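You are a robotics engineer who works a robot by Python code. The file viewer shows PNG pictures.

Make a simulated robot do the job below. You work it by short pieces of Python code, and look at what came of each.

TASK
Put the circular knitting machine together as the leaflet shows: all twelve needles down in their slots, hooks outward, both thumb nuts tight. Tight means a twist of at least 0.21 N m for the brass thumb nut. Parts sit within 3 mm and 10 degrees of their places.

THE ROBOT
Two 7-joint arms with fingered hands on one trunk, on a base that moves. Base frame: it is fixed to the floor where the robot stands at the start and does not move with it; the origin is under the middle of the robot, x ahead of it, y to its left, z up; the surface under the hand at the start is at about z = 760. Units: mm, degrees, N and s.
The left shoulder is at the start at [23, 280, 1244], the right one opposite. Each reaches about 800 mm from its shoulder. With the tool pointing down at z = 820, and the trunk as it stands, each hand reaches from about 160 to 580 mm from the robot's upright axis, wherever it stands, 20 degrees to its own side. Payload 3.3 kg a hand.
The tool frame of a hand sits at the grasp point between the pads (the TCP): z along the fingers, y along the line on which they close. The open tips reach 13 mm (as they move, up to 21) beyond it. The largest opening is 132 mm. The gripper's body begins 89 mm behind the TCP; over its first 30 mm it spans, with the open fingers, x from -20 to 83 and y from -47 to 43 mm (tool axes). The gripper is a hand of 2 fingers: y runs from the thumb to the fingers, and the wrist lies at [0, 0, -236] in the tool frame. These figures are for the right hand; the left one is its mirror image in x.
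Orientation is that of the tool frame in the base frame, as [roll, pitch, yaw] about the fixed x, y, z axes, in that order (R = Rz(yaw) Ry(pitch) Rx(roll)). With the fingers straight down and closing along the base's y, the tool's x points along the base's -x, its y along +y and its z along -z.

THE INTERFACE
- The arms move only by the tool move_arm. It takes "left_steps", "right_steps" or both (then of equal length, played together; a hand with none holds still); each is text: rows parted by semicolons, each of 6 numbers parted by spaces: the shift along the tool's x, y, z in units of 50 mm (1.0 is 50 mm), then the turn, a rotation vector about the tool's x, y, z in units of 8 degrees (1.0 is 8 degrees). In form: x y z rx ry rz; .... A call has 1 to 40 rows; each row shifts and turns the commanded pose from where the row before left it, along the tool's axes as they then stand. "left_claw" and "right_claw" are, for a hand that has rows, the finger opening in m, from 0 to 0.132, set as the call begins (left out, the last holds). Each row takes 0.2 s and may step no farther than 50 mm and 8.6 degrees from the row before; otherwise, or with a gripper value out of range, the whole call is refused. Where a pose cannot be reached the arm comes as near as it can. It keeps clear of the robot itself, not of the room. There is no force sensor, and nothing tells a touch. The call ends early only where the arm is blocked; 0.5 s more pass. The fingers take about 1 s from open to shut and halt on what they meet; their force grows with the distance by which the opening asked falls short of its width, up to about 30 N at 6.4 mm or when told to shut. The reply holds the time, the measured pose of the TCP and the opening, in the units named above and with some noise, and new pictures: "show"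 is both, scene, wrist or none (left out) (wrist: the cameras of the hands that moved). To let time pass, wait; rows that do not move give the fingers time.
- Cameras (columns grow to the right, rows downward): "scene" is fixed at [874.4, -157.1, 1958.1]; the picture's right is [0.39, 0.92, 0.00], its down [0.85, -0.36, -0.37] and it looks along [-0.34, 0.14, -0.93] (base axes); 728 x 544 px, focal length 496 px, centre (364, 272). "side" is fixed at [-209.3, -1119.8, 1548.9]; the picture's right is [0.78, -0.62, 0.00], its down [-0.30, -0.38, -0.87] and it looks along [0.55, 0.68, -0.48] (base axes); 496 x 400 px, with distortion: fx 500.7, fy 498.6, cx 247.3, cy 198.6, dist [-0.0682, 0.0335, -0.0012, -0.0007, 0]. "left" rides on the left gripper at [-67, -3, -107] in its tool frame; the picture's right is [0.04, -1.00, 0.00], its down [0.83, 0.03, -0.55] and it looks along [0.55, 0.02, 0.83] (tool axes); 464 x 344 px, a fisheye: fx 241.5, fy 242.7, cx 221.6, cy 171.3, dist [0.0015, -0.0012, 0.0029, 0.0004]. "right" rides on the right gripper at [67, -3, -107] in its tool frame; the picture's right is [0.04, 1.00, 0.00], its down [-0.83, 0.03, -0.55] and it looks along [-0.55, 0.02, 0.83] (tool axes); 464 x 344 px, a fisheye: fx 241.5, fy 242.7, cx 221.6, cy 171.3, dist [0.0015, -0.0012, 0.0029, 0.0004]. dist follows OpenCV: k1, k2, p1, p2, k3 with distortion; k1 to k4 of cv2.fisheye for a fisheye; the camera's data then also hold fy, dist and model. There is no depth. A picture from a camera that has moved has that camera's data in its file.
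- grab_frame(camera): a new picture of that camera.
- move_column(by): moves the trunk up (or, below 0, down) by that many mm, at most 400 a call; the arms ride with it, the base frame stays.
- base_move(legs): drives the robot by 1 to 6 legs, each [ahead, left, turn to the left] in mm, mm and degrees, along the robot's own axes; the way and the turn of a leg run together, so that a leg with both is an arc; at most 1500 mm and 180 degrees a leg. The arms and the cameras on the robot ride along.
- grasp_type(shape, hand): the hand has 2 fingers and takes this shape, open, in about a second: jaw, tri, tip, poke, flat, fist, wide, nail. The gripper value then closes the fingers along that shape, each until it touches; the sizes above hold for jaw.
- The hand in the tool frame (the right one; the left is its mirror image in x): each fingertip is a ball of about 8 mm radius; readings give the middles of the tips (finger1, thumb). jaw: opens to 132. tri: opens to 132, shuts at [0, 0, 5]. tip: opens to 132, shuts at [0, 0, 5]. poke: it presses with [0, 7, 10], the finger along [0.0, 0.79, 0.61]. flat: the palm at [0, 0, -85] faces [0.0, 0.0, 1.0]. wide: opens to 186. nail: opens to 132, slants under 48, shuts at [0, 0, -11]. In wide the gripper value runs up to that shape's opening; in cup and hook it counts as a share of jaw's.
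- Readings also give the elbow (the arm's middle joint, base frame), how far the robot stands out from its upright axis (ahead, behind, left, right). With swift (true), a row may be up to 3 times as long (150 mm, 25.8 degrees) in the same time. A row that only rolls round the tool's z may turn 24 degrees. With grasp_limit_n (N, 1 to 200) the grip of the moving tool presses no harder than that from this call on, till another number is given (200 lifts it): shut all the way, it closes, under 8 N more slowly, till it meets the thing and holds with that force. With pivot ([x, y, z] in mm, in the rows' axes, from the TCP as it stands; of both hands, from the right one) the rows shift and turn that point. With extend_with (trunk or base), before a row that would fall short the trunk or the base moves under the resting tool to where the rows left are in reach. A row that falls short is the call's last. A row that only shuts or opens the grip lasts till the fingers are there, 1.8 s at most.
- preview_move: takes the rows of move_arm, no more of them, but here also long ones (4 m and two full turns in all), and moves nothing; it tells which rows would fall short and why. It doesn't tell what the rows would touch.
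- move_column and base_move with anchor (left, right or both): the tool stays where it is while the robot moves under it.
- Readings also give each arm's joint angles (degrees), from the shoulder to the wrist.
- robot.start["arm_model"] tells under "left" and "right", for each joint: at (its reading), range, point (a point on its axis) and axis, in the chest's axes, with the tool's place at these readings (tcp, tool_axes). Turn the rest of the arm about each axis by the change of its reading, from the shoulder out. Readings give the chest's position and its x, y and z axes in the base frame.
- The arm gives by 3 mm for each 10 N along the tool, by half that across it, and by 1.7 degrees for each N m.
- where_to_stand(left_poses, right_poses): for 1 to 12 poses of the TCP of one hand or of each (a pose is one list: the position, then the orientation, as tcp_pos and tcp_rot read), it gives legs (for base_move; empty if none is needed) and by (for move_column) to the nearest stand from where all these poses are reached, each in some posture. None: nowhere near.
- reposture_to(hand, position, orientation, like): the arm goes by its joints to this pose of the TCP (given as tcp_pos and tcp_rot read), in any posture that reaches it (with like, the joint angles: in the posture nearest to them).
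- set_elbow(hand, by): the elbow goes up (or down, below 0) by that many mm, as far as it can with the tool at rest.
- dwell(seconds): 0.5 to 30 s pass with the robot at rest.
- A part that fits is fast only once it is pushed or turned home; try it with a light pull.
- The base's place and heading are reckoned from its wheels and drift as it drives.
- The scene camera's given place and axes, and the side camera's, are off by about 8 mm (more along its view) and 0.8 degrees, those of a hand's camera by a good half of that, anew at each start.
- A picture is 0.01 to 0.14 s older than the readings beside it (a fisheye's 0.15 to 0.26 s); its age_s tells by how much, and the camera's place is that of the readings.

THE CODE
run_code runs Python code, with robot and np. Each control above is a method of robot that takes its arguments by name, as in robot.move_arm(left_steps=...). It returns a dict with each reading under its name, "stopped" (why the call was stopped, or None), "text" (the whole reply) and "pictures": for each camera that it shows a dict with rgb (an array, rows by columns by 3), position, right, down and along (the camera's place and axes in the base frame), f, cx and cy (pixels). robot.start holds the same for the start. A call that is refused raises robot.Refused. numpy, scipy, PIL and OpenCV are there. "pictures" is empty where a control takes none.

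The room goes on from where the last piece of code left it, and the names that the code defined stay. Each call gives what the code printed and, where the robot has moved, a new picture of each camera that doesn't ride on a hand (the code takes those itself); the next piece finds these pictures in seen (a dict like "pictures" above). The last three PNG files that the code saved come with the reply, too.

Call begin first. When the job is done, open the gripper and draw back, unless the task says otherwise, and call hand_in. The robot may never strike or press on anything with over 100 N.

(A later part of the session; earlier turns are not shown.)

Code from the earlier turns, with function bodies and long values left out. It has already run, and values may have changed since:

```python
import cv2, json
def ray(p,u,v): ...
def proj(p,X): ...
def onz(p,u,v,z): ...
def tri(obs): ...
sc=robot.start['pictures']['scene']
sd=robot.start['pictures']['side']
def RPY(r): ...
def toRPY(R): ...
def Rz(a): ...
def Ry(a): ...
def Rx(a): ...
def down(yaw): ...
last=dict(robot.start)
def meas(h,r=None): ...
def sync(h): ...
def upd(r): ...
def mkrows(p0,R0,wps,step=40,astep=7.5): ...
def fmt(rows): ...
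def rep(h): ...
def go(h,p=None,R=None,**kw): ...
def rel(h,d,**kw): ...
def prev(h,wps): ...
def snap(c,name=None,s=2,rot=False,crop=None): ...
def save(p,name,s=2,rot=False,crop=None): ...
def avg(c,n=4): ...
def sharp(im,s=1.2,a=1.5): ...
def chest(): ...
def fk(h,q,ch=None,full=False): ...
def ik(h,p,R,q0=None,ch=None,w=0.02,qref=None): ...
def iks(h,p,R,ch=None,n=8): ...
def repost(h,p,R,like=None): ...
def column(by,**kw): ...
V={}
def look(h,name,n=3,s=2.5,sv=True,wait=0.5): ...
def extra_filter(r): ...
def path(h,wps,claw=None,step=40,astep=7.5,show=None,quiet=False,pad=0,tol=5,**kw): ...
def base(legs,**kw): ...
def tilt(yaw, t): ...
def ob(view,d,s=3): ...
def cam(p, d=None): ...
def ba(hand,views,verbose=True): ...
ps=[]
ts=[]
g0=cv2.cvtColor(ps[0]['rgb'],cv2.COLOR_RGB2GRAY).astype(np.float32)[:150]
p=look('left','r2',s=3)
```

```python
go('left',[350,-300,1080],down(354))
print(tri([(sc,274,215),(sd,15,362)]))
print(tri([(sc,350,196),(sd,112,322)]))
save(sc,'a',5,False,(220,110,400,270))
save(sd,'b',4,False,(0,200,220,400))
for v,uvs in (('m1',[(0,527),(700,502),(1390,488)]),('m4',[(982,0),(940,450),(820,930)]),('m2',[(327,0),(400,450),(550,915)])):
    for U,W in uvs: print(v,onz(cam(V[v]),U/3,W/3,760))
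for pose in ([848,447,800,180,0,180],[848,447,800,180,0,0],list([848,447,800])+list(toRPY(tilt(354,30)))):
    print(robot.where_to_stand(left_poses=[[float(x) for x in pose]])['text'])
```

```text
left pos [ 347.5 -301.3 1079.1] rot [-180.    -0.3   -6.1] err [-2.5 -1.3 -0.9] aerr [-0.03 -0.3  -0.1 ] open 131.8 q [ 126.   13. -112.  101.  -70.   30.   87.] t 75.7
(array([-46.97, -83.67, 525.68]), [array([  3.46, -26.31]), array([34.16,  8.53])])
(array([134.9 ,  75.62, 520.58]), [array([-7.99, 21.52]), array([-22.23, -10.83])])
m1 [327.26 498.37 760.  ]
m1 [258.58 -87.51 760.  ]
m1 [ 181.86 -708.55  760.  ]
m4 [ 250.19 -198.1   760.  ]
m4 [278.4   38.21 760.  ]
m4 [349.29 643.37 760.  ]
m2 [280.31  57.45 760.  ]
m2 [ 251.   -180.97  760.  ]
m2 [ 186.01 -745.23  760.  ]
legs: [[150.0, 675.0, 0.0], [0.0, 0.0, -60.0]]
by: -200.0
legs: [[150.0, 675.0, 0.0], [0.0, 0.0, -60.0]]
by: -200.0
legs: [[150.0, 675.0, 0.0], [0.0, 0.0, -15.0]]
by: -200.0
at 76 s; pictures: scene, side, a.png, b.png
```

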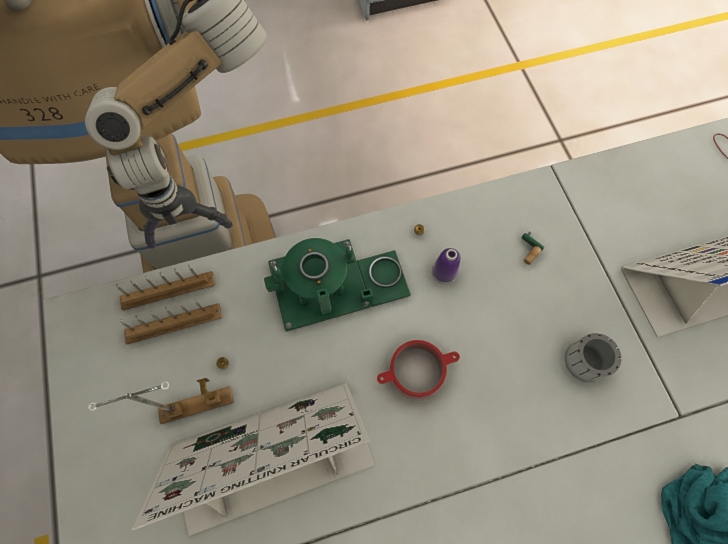

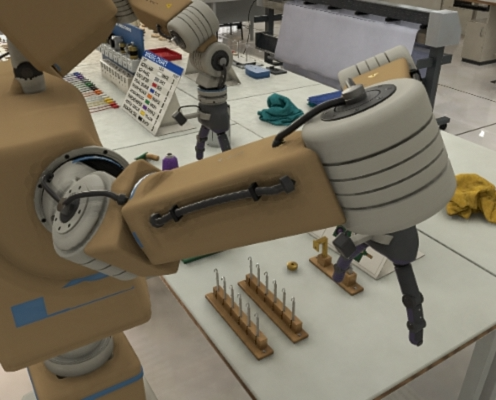

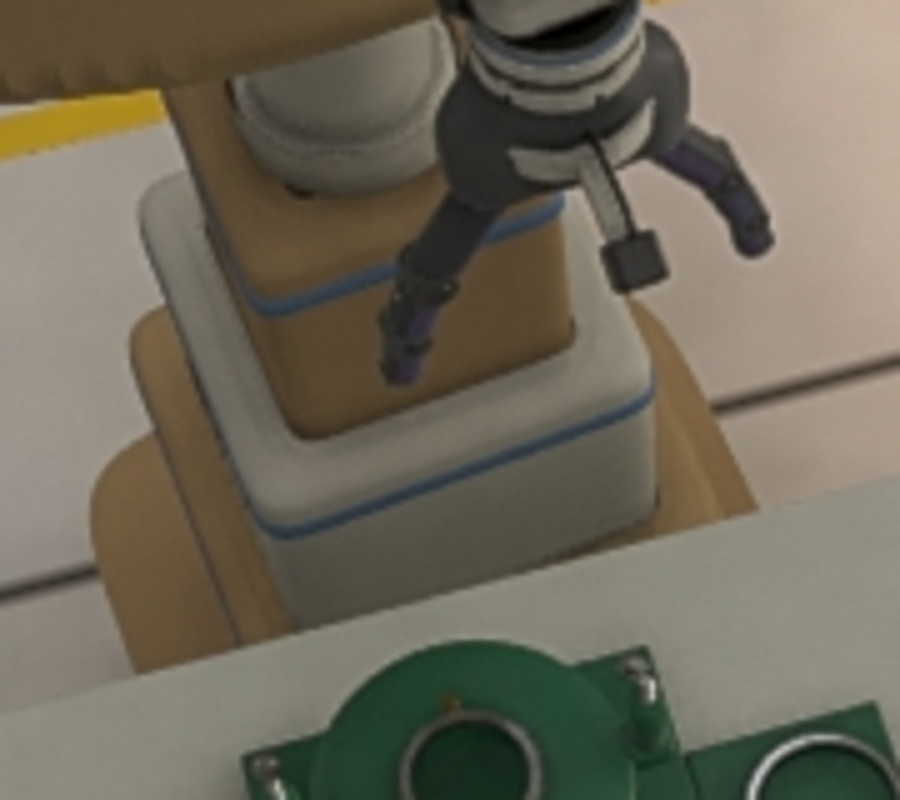

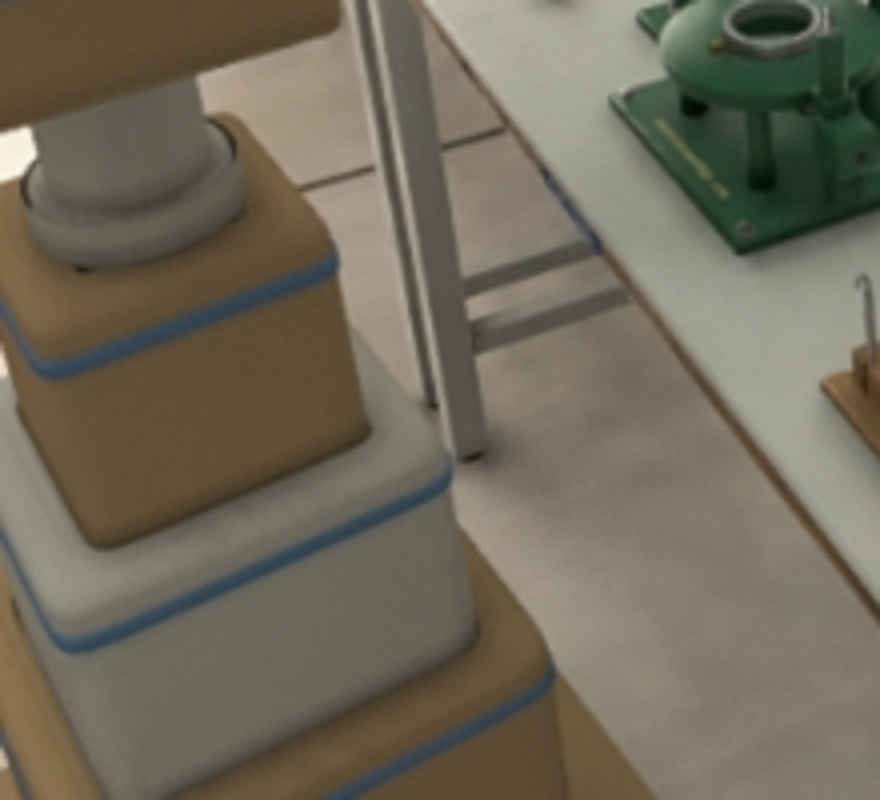

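```python
print(tri([(sc,277,217),(sd,111,320)]))
print(tri([(sc,273,171.6),(sd,83,266)]))
print(onz(sd,470/4,200+458/4,0))
print(onz(sc,238,205,250),onz(sc,368,207,300))
# cylinder position from hand views
print(tri([(cam(V['m3']),1303/3,761/3),(sc,600,354)]))
print(tri([(cam(V['m3']),1303/3,761/3),(sd,218,125)]))
c,C=chest()
for bx,by,hd in ((160,170,-6),(170,250,-20),(170,300,-30)):
  for z in (1250,1150,1050):
    for t in (0,15,30):
        ch=(np.array([bx+8,by,z]),Rz(hd))
        q,e=ik('left',np.array([860,450,800.]),tilt(354,t),[100,20,-120,60,-60,10,60],ch)
        print(bx,by,hd,z,t,q.round(0),round(e,1))
```

```text
(array([ 122.79, -125.49,  639.82]), [array([-0.39,  1.32]), array([-1.53, -0.55])])
(array([ 88.21, -94.79, 814.67]), [array([-0.38,  1.69]), array([-1.8 , -0.79])])
[399.5  582.08   0.  ]
[-214.21 -236.72  250.  ] [ 17.77 219.41 300.  ]
(array([855.23, 428.88, 845.47]), [array([ 1.28, -0.32]), array([-0.9 ,  1.48])])
(array([918.87, 486.21, 813.6 ]), [array([0., 0.]), array([-0.02, -0.01])])
160 170 -6 1250 0 [  74.    8. -147.   13.  -26.   35.   48.] 81.9
160 170 -6 1250 15 [  72.    8. -147.   12.  -21.   29.   50.] 48.7
160 170 -6 1250 30 [  69.    9. -147.   12.  -14.   22.   53.] 18.7
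160 170 -6 1150 0 [  86.    8. -147.   16.  -37.   42.   43.] 67.1
160 170 -6 1150 15 [  84.    8. -147.   15.  -33.   39.   45.] 30.5
160 170 -6 1150 30 [  84.   12. -131.   21.  -35.   22.   34.] 0.0
160 170 -6 1050 0 [  98.    8. -147.   20.  -47.   47.   37.] 64.6
160 170 -6 1050 15 [  96.    8. -147.   18.  -43.   45.   39.] 26.3
160 170 -6 1050 30 [  96.   17. -114.   27.  -54.   14.   20.] 0.0
170 250 -20 1250 0 [  75.   14. -147.   15.  -34.   42.   52.] 39.2
170 250 -20 1250 15 [  73.   13. -147.   14.  -31.   36.   54.] 3.6
170 250 -20 1250 30 [ 42.  29. -28.  51. -38. -46. -25.] 0.0
170 250 -20 1150 0 [  88.   15. -147.   20.  -49.   48.   43.] 28.1
170 250 -20 1150 15 [  88.   22. -120.   28.  -59.   19.   31.] 0.0
170 250 -20 1150 30 [ 76.  43. -84.  66. -56. -24.  28.] 0.0
170 250 -20 1050 0 [ 101.   15. -147.   25.  -62.   50.   36.] 29.0
170 250 -20 1050 15 [ 103.   23. -125.   36.  -67.   24.   32.] 0.0
170 250 -20 1050 30 [  99.   44. -104.   73.  -63.  -12.   42.] 0.0
170 300 -30 1250 0 [  75.   20. -147.   16.  -38.   46.   54.] 17.3
170 300 -30 1250 15 [ 69.  35. -87.  35. -57.  -8.  23.] 0.0
170 300 -30 1250 30 [ 44.  46. -53.  67. -45. -39.  13.] 0.0
170 300 -30 1150 0 [  89.   21. -147.   22.  -56.   50.   43.] 8.3
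170 300 -30 1150 15 [  89.   42. -106.   57.  -64.   -1.   40.] 0.0
170 300 -30 1150 30 [ 77.  55. -89.  81. -58. -28.  44.] 0.0
170 300 -30 1050 0 [ 103.   22. -147.   27.  -70.   50.   34.] 10.9
170 300 -30 1050 15 [ 109.   41. -121.   63.  -70.   10.   46.] 0.0
170 300 -30 1050 30 [ 104.   55. -109.   88.  -67.  -16.   55.] 0.0
at 76 s; pictures: none, as the robot has not moved
```

```python
def base_to(x,y,hd,**kw):
    x0,y0,h0=last['robot x, y, heading']
    d=Rz(-h0)@np.array([x-x0,y-y0,0])
    legs=[[float(d[0]),float(d[1]),0.]]
    if abs(hd-h0)>0.7: legs.append([0.,0.,float(hd-h0)])
    return base(legs,**kw)
r=base_to(50,255,-20)
r=base_to(145,250,-20)
```

```text
None [] [43.7, 257.1, -19.9] [417.0, 289.0, 377.0, 574.0]
left pos [ 446.9  252.8 1078.8] rot [-179.9   -0.1  -20.7] err [0. 0. 0.] aerr [0. 0. 0.] open 131.8 q [ 126.   13. -113.  101.  -70.   30.   86.] t 80.2
right pos [ 232.2 -218.2 1088.4] rot [179.8   0.1 159.8] err [0. 0. 0.] aerr [0. 0. 0.] open 131.8 q [ 138.   53. -125.  114.  -84.   26.   54.] t 80.2
None [] [145.8, 250.1, -20.2] [418.0, 312.0, 376.0, 574.0]
left pos [ 546.6  244.7 1078.6] rot [-179.9    0.   -20.8] err [0. 0. 0.] aerr [0. 0. 0.] open 131.8 q [ 126.   12. -112.  101.  -70.   30.   86.] t 82.0
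right pos [ 332.5 -225.  1087.6] rot [179.8  -0.1 159.8] err [0. 0. 0.] aerr [0. 0. 0.] open 131.8 q [ 138.   53. -125.  114.  -84.   26.   54.] t 82.0
at 82 s; pictures: scene, side
```

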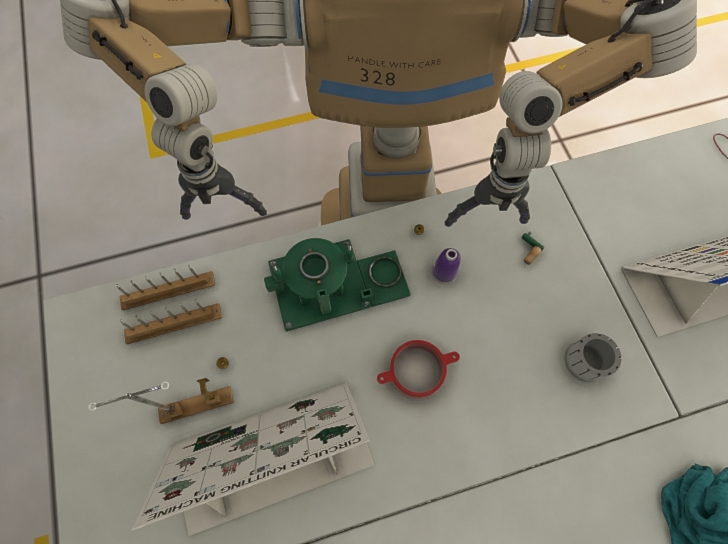

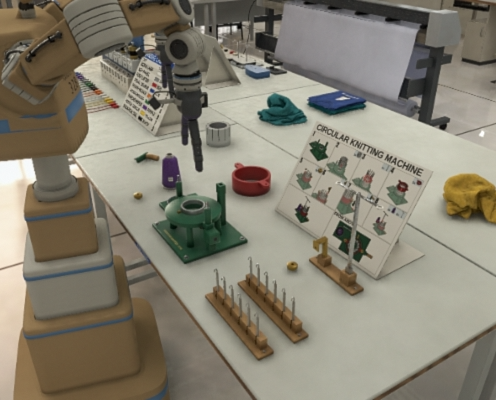

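```python
column(-90)
go('left',[600,420,1000],down(354))
look('left','c0',s=3)
go('left',[780,440,900],tilt(354,20))
look('left','c1',s=3)
```

```text
None [154.0, 243.3, 1176.3] [[0.9371, -0.3474, -0.0344], [0.3477, 0.9376, 0.0012], [0.0318, -0.0131, 0.9994]] [-457.0, 304.0]
left pos [545.2 244.4 988.8] rot [-179.9   -0.1  -20.8] err [0. 0. 0.] aerr [0. 0. 0.] open 131.8 q [118.  15. -99.  99. -84.  24.  84.] t 83.7
right pos [ 331.5 -225.9  999.6] rot [179.8   0.1 159.7] err [0. 0. 0.] aerr [0. 0. 0.] open 131.8 q [ 140.   54. -125.  115.  -84.   26.   54.] t 83.7
left pos [599.7 421.5 998. ] rot [179.9   0.2  -5.9] err [-0.3  1.5 -2. ] aerr [-0.08  0.21  0.1 ] open 131.8 q [ 137.   41. -126.  112.  -74.   29.   78.] t 85.3
left pos [781.6 442.6 898.7] rot [179.9 -20.   -5.9] err [ 1.6  2.6 -1.3] aerr [-0.09  0.01  0.07] open 131.8 q [ 112.   42. -125.   83.  -59.    1.   56.] t 88.1
at 89 s; pictures: scene, side, c0.png, c1.png
```

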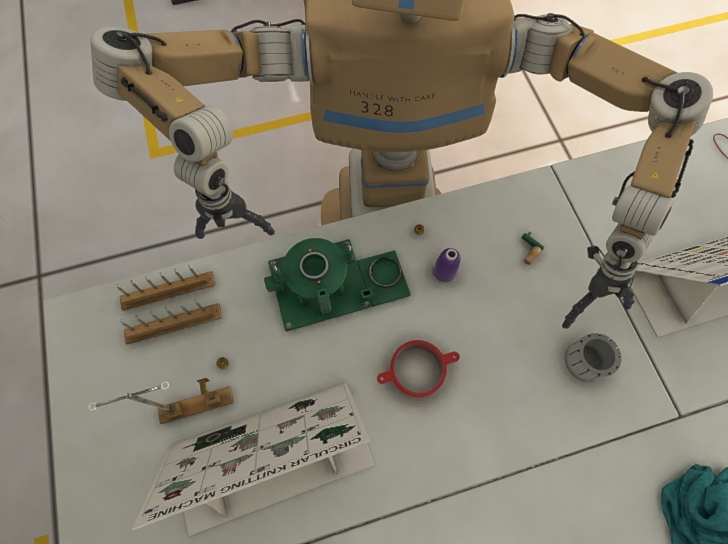

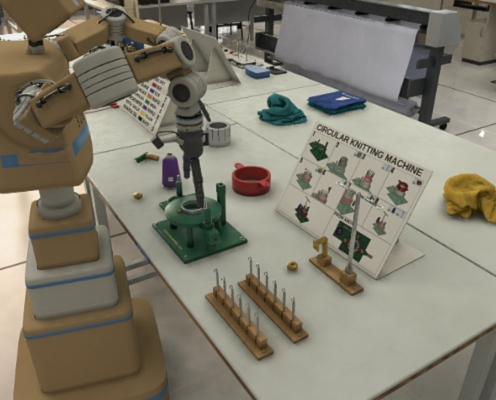

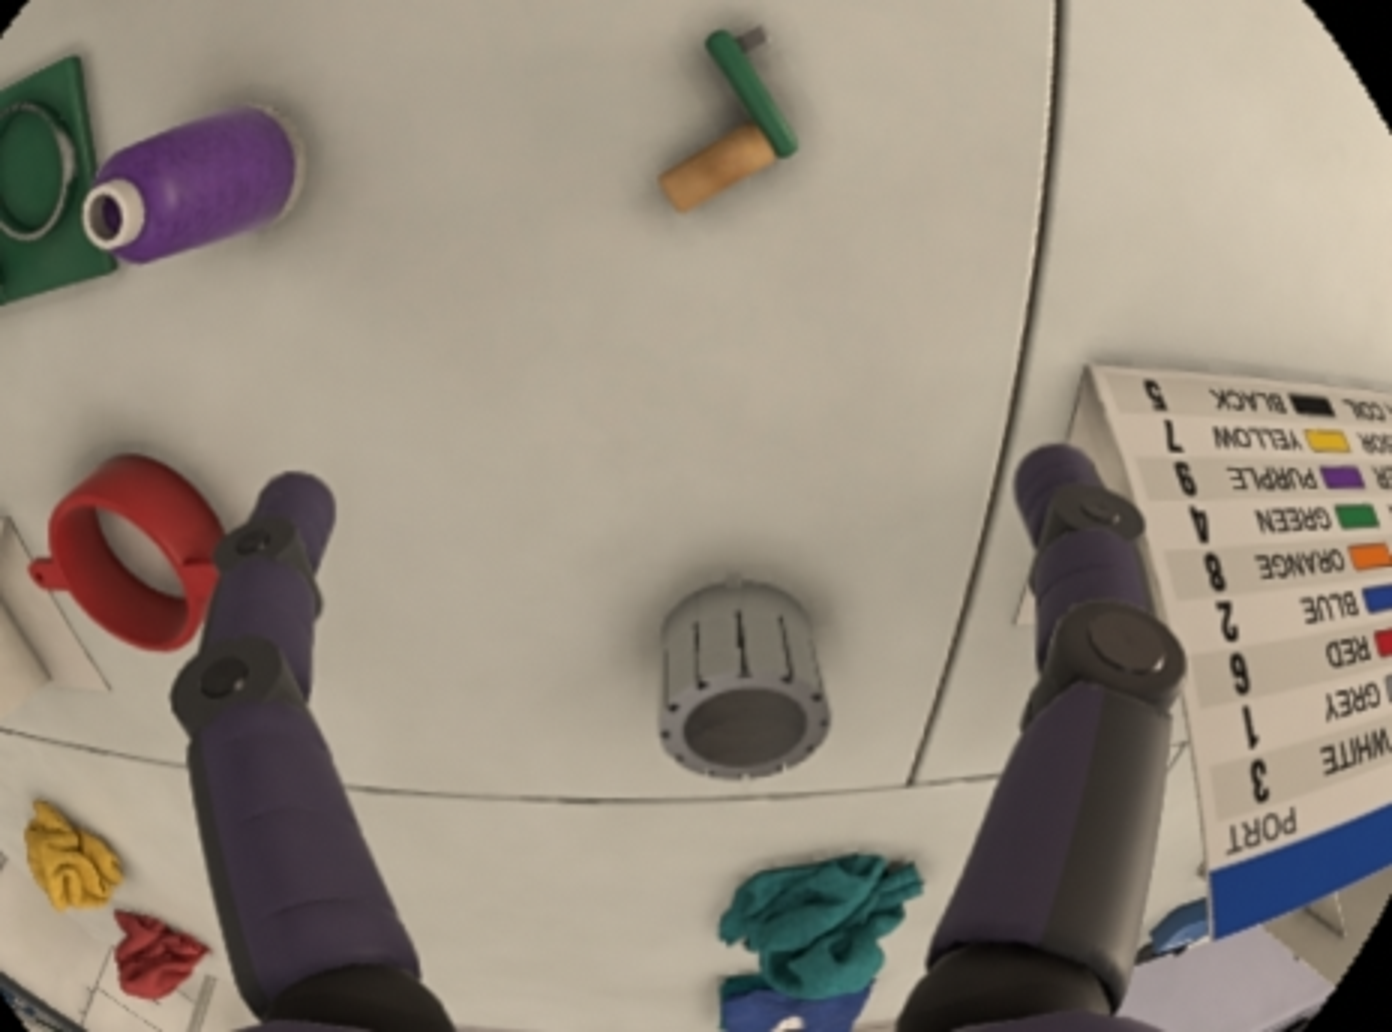

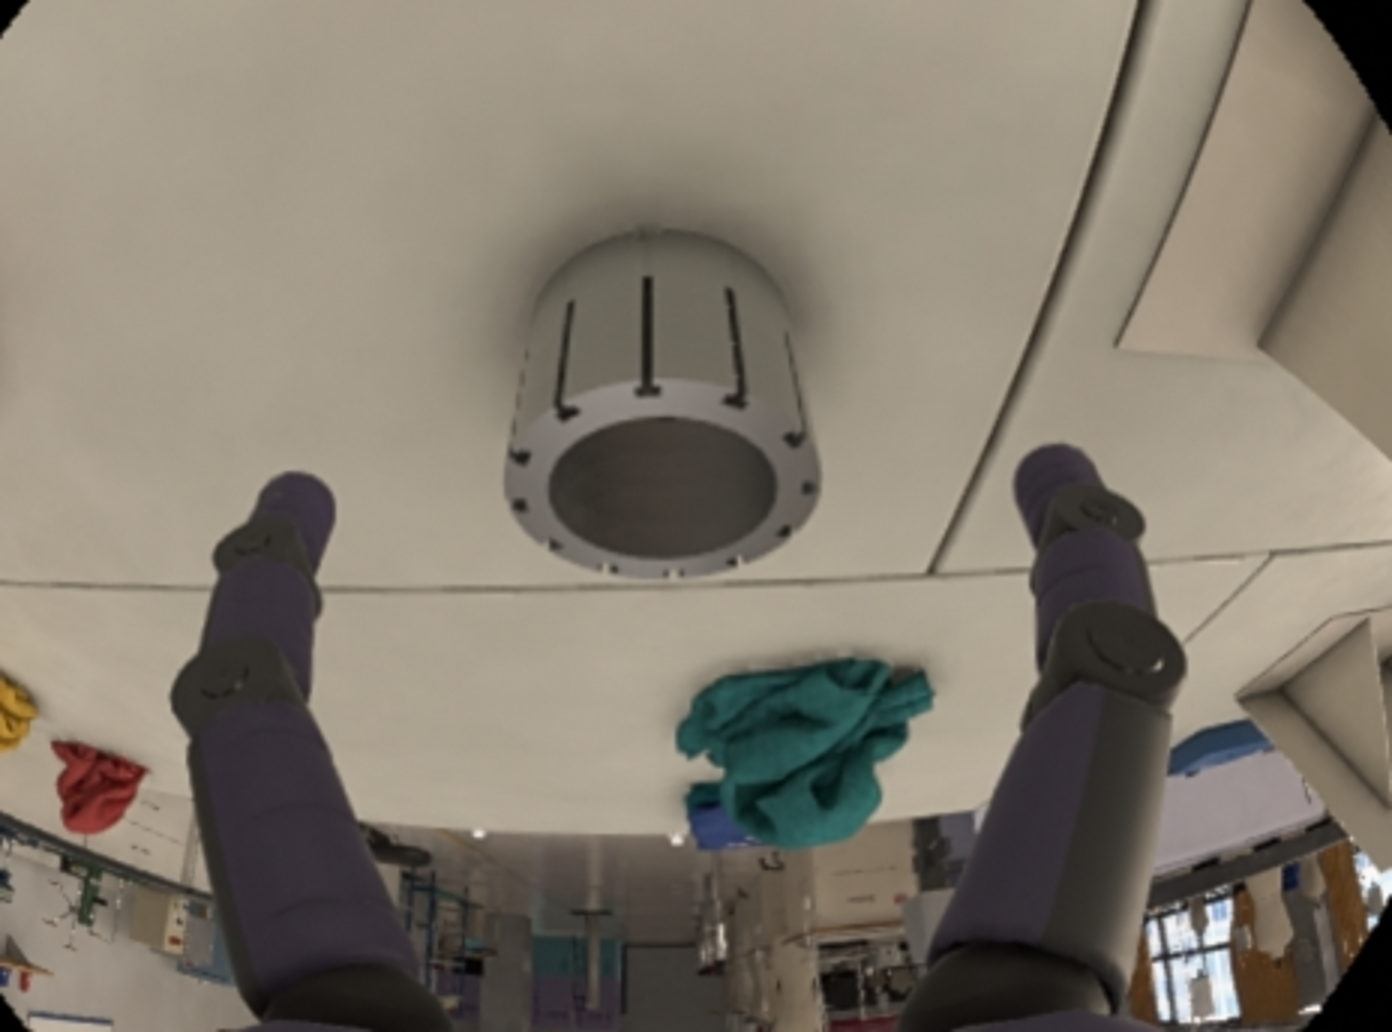

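```python
go('left',[810,438,815],tilt(354,35))
p=look('left','c2',s=3)
go('left',[850,435,860],tilt(354,15))
p=look('left','c3',s=3)
```

```text
left pos [807.9 435.2 814.6] rot [179.9 -35.   -6.7] err [-2.1 -2.8 -0.4] aerr [-0.08  0.01 -0.76] open 131.9 q [  95.   46. -123.   86.  -38.  -24.   50.] t 90.0
left pos [851.5 436.7 859.4] rot [-179.9  -15.    -6. ] err [ 1.5  1.7 -0.6] aerr [ 0.1  -0.01  0.03] open 131.6 q [  96.   20. -133.   29.  -56.   29.   38.] t 92.6
at 93 s; pictures: scene, side, c2.png, c3.png
```

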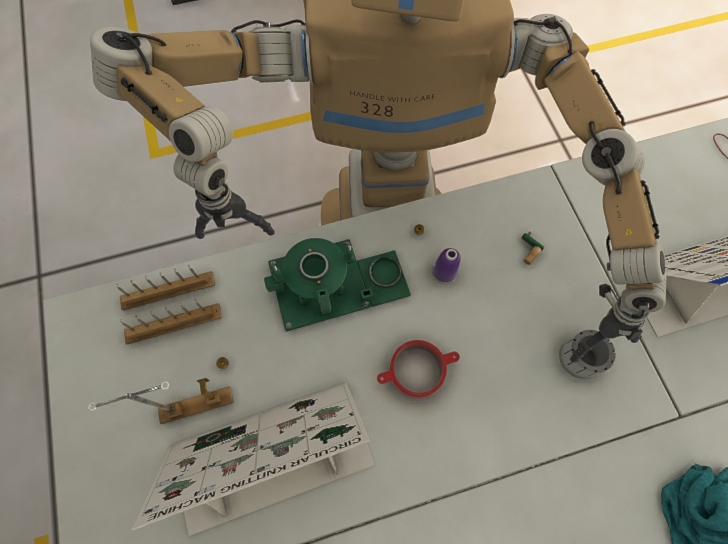

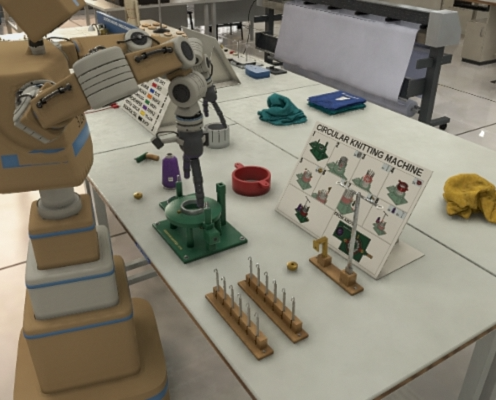

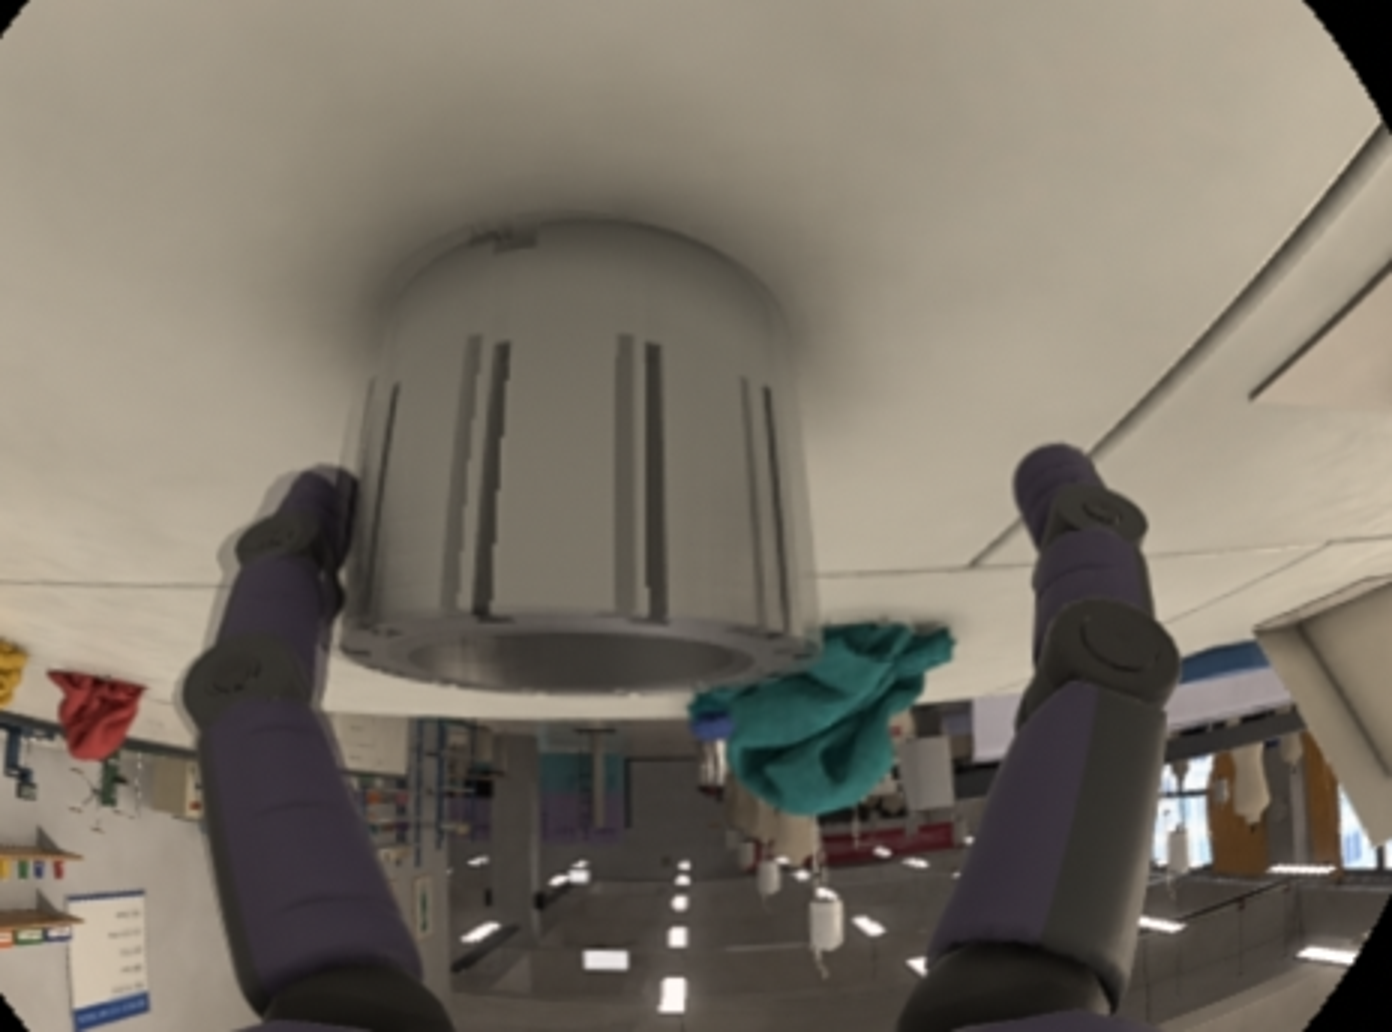

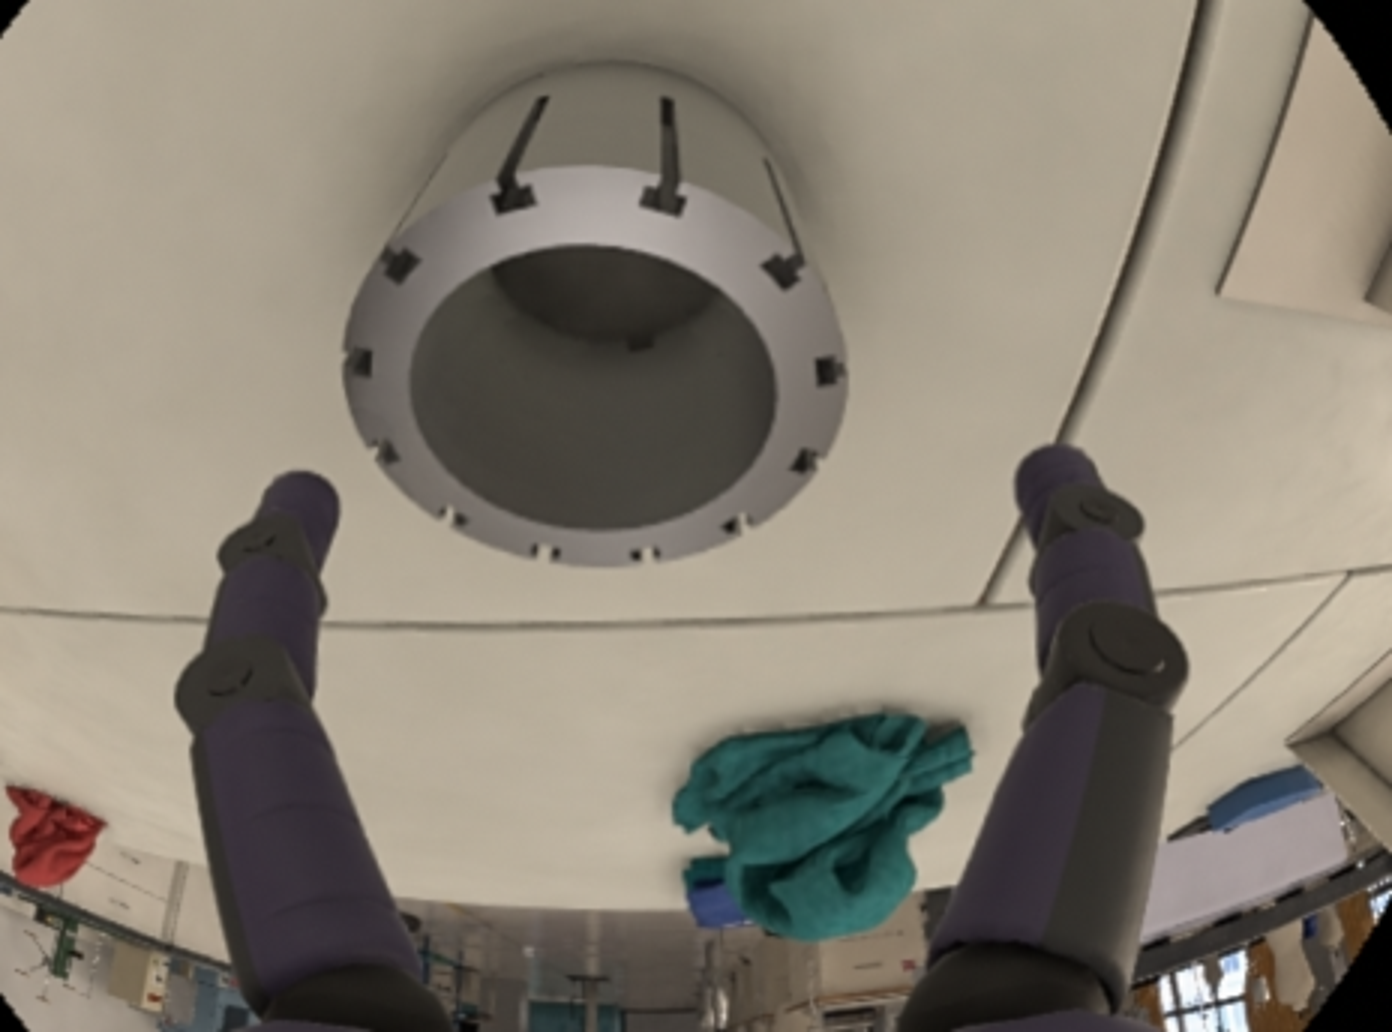

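```python
print(V['c2']['tcp'],V['c2']['position'],V['c1']['tcp'][0])
print(last['left_fingertips'],last['robot x, y, heading'],last['chest position'])
print(fk('left',[95,46,-123,86,-38,-24,50],full=True))
for v,pts in (('c0',[(660,722),(831,716),(745,676),(746,776)]),('c1',[(504,485),(821,478),(660,378),(665,577)]),('c3',[(343,372),(849,378),(598,166),(596,567)])):
    for z in (825,835):
        print(v,z,[onz(cam(V[v]),U/3-.33,W/3-.33,z)[:2].round(1).tolist() for U,W in pts])
print(onz(cam(V['c1']),648/3,229/3,760),onz(cam(V['c0']),735/3,578/3,760),onz(cam(V['c3']),615/3,60/3,760))
print(tri([(cam(V['c0']),745/3,676/3),(cam(V['c1']),648/3,379/3)]))
```

```text
(array([810.4, 437.1, 815. ]), array([[ 0.81, -0.11,  0.57],
       [-0.09, -0.99, -0.07],
       [ 0.57,  0.  , -0.82]])) [694.83 454.07 864.53] [781.5 442.5 898.6]
[[0.7, 73.4, 6.2], [-0.3, -74.7, 4.4]] [145.5, 250.1, -20.2] [156.8, 244.0, 1174.0]
(array([808.64, 439.97, 814.02]), array([[ 0.81, -0.12,  0.57],
       [-0.1 , -0.99, -0.06],
       [ 0.58, -0.01, -0.82]]), array([[ 245.94,  440.89, 1174.25],
       [ 268.91,  502.87, 1174.18],
       [ 347.6 ,  540.73, 1177.5 ],
       [ 542.22,  607.34, 1170.88],
       [ 656.39,  475.64, 1072.83],
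       [ 673.33,  455.33, 1007.19],
       [ 704.83,  451.77,  962.23]]))
c0 825 [[860.7, 378.1], [873.7, 481.0], [828.8, 431.6], [924.8, 425.1]]
c0 835 [[849.1, 380.0], [861.6, 479.3], [818.3, 431.7], [910.9, 425.4]]
c1 825 [[860.2, 373.6], [875.0, 482.4], [820.5, 434.7], [929.4, 419.5]]
c1 835 [[848.4, 378.9], [862.3, 480.7], [811.3, 436.0], [913.2, 421.8]]
c3 825 [[833.6, 365.0], [854.8, 474.8], [800.0, 430.8], [911.1, 406.1]]
c3 835 [[827.2, 371.8], [846.7, 472.7], [796.3, 432.2], [898.4, 409.6]]
[809.53 433.17 760.  ] [810.43 432.91 760.  ] [795.6  431.71 760.  ]
(array([803.07, 433.39, 847.3 ]), [array([ 0.64, -1.48]), array([-1.28,  3.03])])
at 93 s; pictures: none, as the robot has not moved
```

```python
c=cam(V['c2'])
print(onz(c,600/3,217/3,760),onz(c,580/3,617/3,837))
for U,W in ((345,640),(820,640),(290,500),(322,500)): print(ray(c,U/3,W/3))
r=upd(robot.dwell(seconds=1)); print(r['text'])
p=snap('left','a',3)
save(V['c2'],'b',8,False,(55,140,175,260))
```

```text
[792.38 428.84 760.  ] [804.54 423.81 837.  ]
(array([689.53, 454.63, 865.27]), array([ 0.82, -0.55, -0.18]))
(array([689.53, 454.63, 865.27]), array([ 0.98,  0.07, -0.19]))
(array([689.53, 454.63, 865.27]), array([ 0.72, -0.6 , -0.35]))
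(array([689.53, 454.63, 865.27]), array([ 0.75, -0.56, -0.35]))
clock: 94.1
left_tcp_pos: [851.6, 436.5, 859.5]
left_tcp_rot: [-179.9, -15.0, -6.0]
left_opening: 131.6
left_shape: jaw
left_fingertips: [[0.7, 73.4, 6.2], [-0.3, -74.7, 4.4]]
left_joint angles: [96.3, 19.6, -133.1, 29.3, -55.6, 29.4, 37.6]
left_elbow: [560.0, 476.8, 1178.0]
right_tcp_pos: [332.0, -225.3, 999.3]
right_tcp_rot: [179.8, -0.1, 159.7]
right_opening: 131.8
right_shape: jaw
right_fingertips: [[0.3, 74.0, 5.9], [-0.5, -75.0, 4.5]]
right_joint angles: [139.6, 53.7, -124.8, 115.3, -84.0, 26.1, 54.5]
right_elbow: [128.9, -279.7, 1308.2]
trunk travel left (down, up): [-457.0, 304.0]
robot x, y, heading: [145.5, 250.1, -20.2]
stands out: [629.0, 312.0, 507.0, 575.0]
chest position: [156.8, 244.0, 1174.0]
chest axes: [[0.937, -0.3475, -0.0353], [0.3477, 0.9376, 0.0004], [0.033, -0.0126, 0.9994]]
at 94 s; pictures: scene, side, a.png, b.png
```

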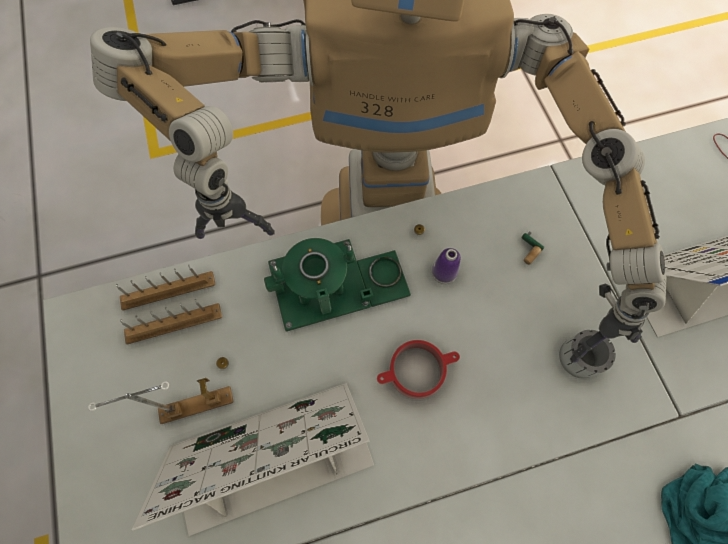

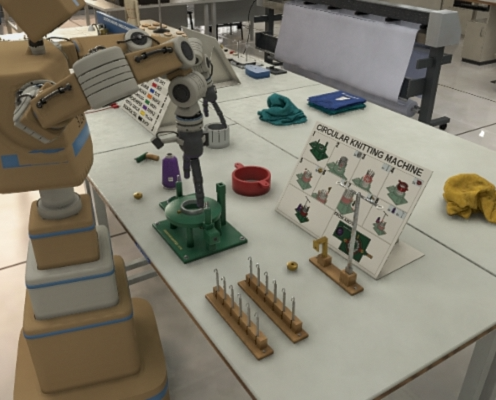

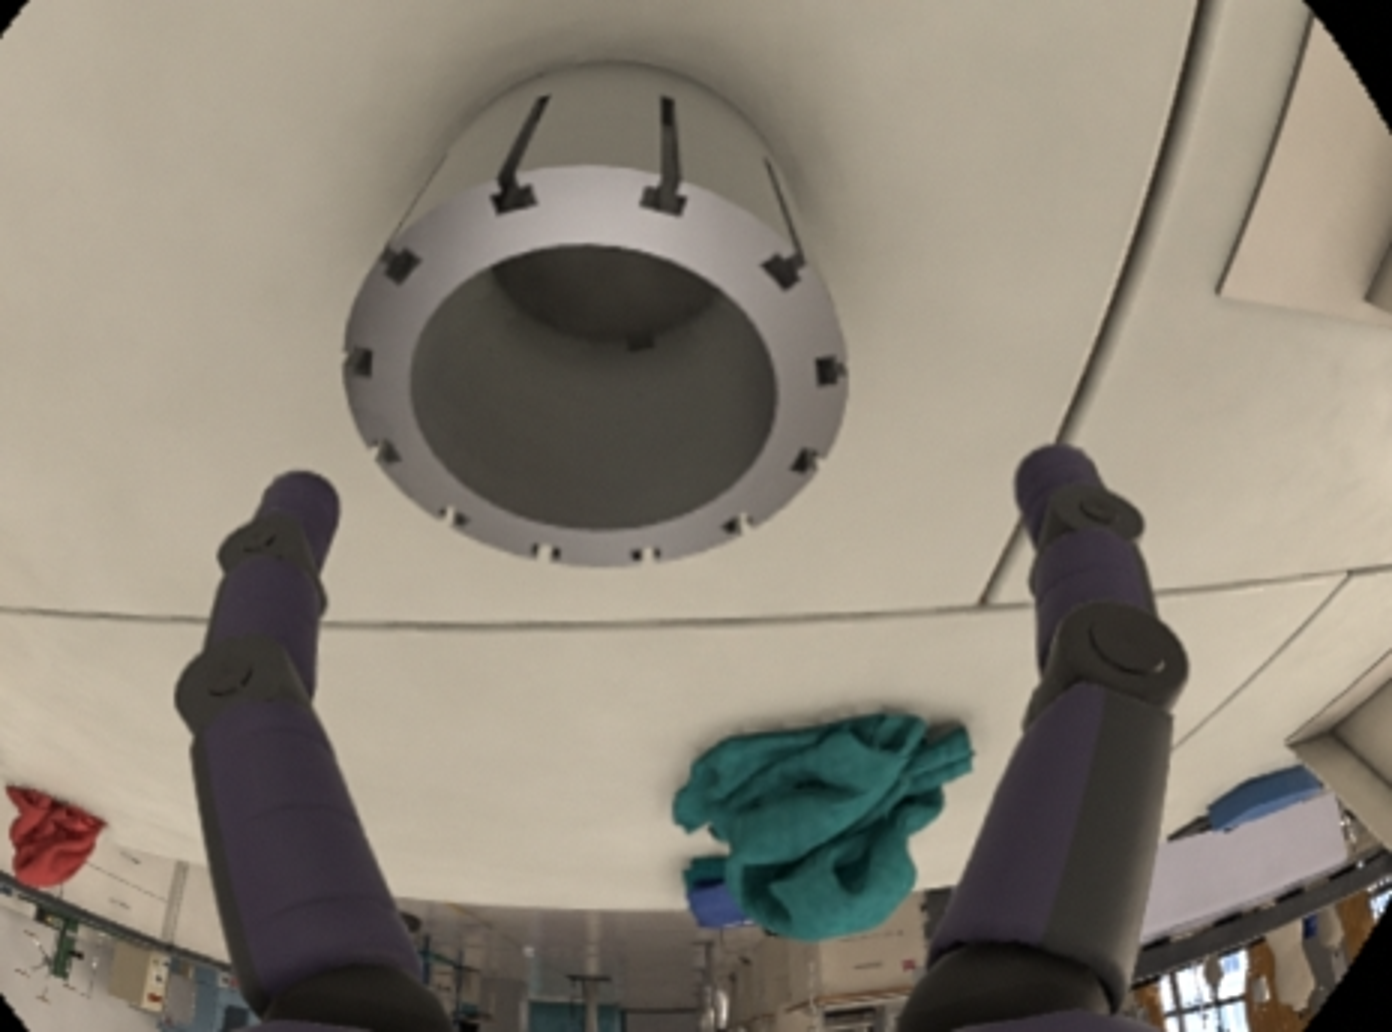

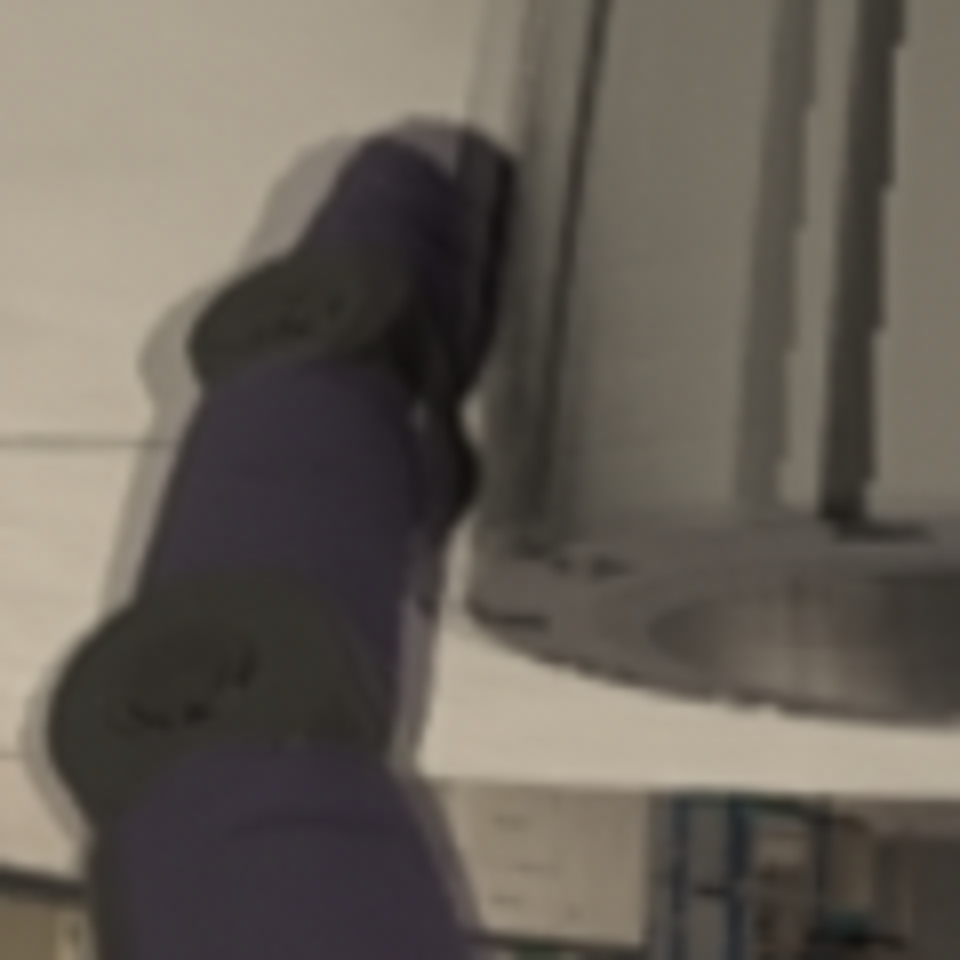

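```python
go('left',[760,440,980],tilt(354,20))
ims=[]
r=go('left',[790,438,895],tilt(354,35),show='wrist'); ims.append(r['pictures']['left']['rgb']); print(r['left_fingertips'])
for i in range(3):
    ims.append(snap('left')['rgb'])
    r=upd(robot.dwell(seconds=0.5)); rep('left'); print(r['left_fingertips'])
save(np.vstack([np.hstack(ims[:2]),np.hstack(ims[2:])]),'a',1.6)
```

```text
left pos [761.1 441.7 979.9] rot [-179.8  -19.9   -5.9] err [ 1.1  1.7 -0.1] aerr [0.2  0.08 0.17] open 131.6 q [ 120.   45. -115.   88.  -75.    3.   56.] t 96.0
left pos [792.2 441.  895.3] rot [-179.9  -34.7   -5.9] err [2.2 3.  0.3] aerr [0.11 0.29 0.16] open 131.6 q [ 107.   51. -119.   98.  -54.  -23.   58.] t 97.7
[[0.7, 73.4, 6.2], [-0.3, -74.7, 4.4]]
left pos [792.1 440.9 895.3] rot [-179.9  -34.7   -5.9] err [2.1 2.9 0.3] aerr [0.11 0.29 0.16] open 131.6 q [ 107.   51. -119.   98.  -54.  -23.   58.] t 98.2
[[0.7, 73.4, 6.2], [-0.3, -74.7, 4.4]]
left pos [792.1 440.9 895.3] rot [-179.9  -34.7   -5.9] err [2.1 2.9 0.3] aerr [0.11 0.29 0.16] open 131.6 q [ 107.   51. -119.   98.  -54.  -23.   58.] t 98.7
[[0.7, 73.4, 6.2], [-0.3, -74.7, 4.4]]
left pos [792.1 440.9 895.3] rot [-179.9  -34.7   -5.9] err [2.1 2.9 0.3] aerr [0.11 0.29 0.16] open 131.6 q [ 107.   51. -119.   98.  -54.  -23.   58.] t 99.2
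[[0.7, 73.4, 6.2], [-0.3, -74.7, 4.4]]
at 99 s; pictures: scene, side, a.png
```

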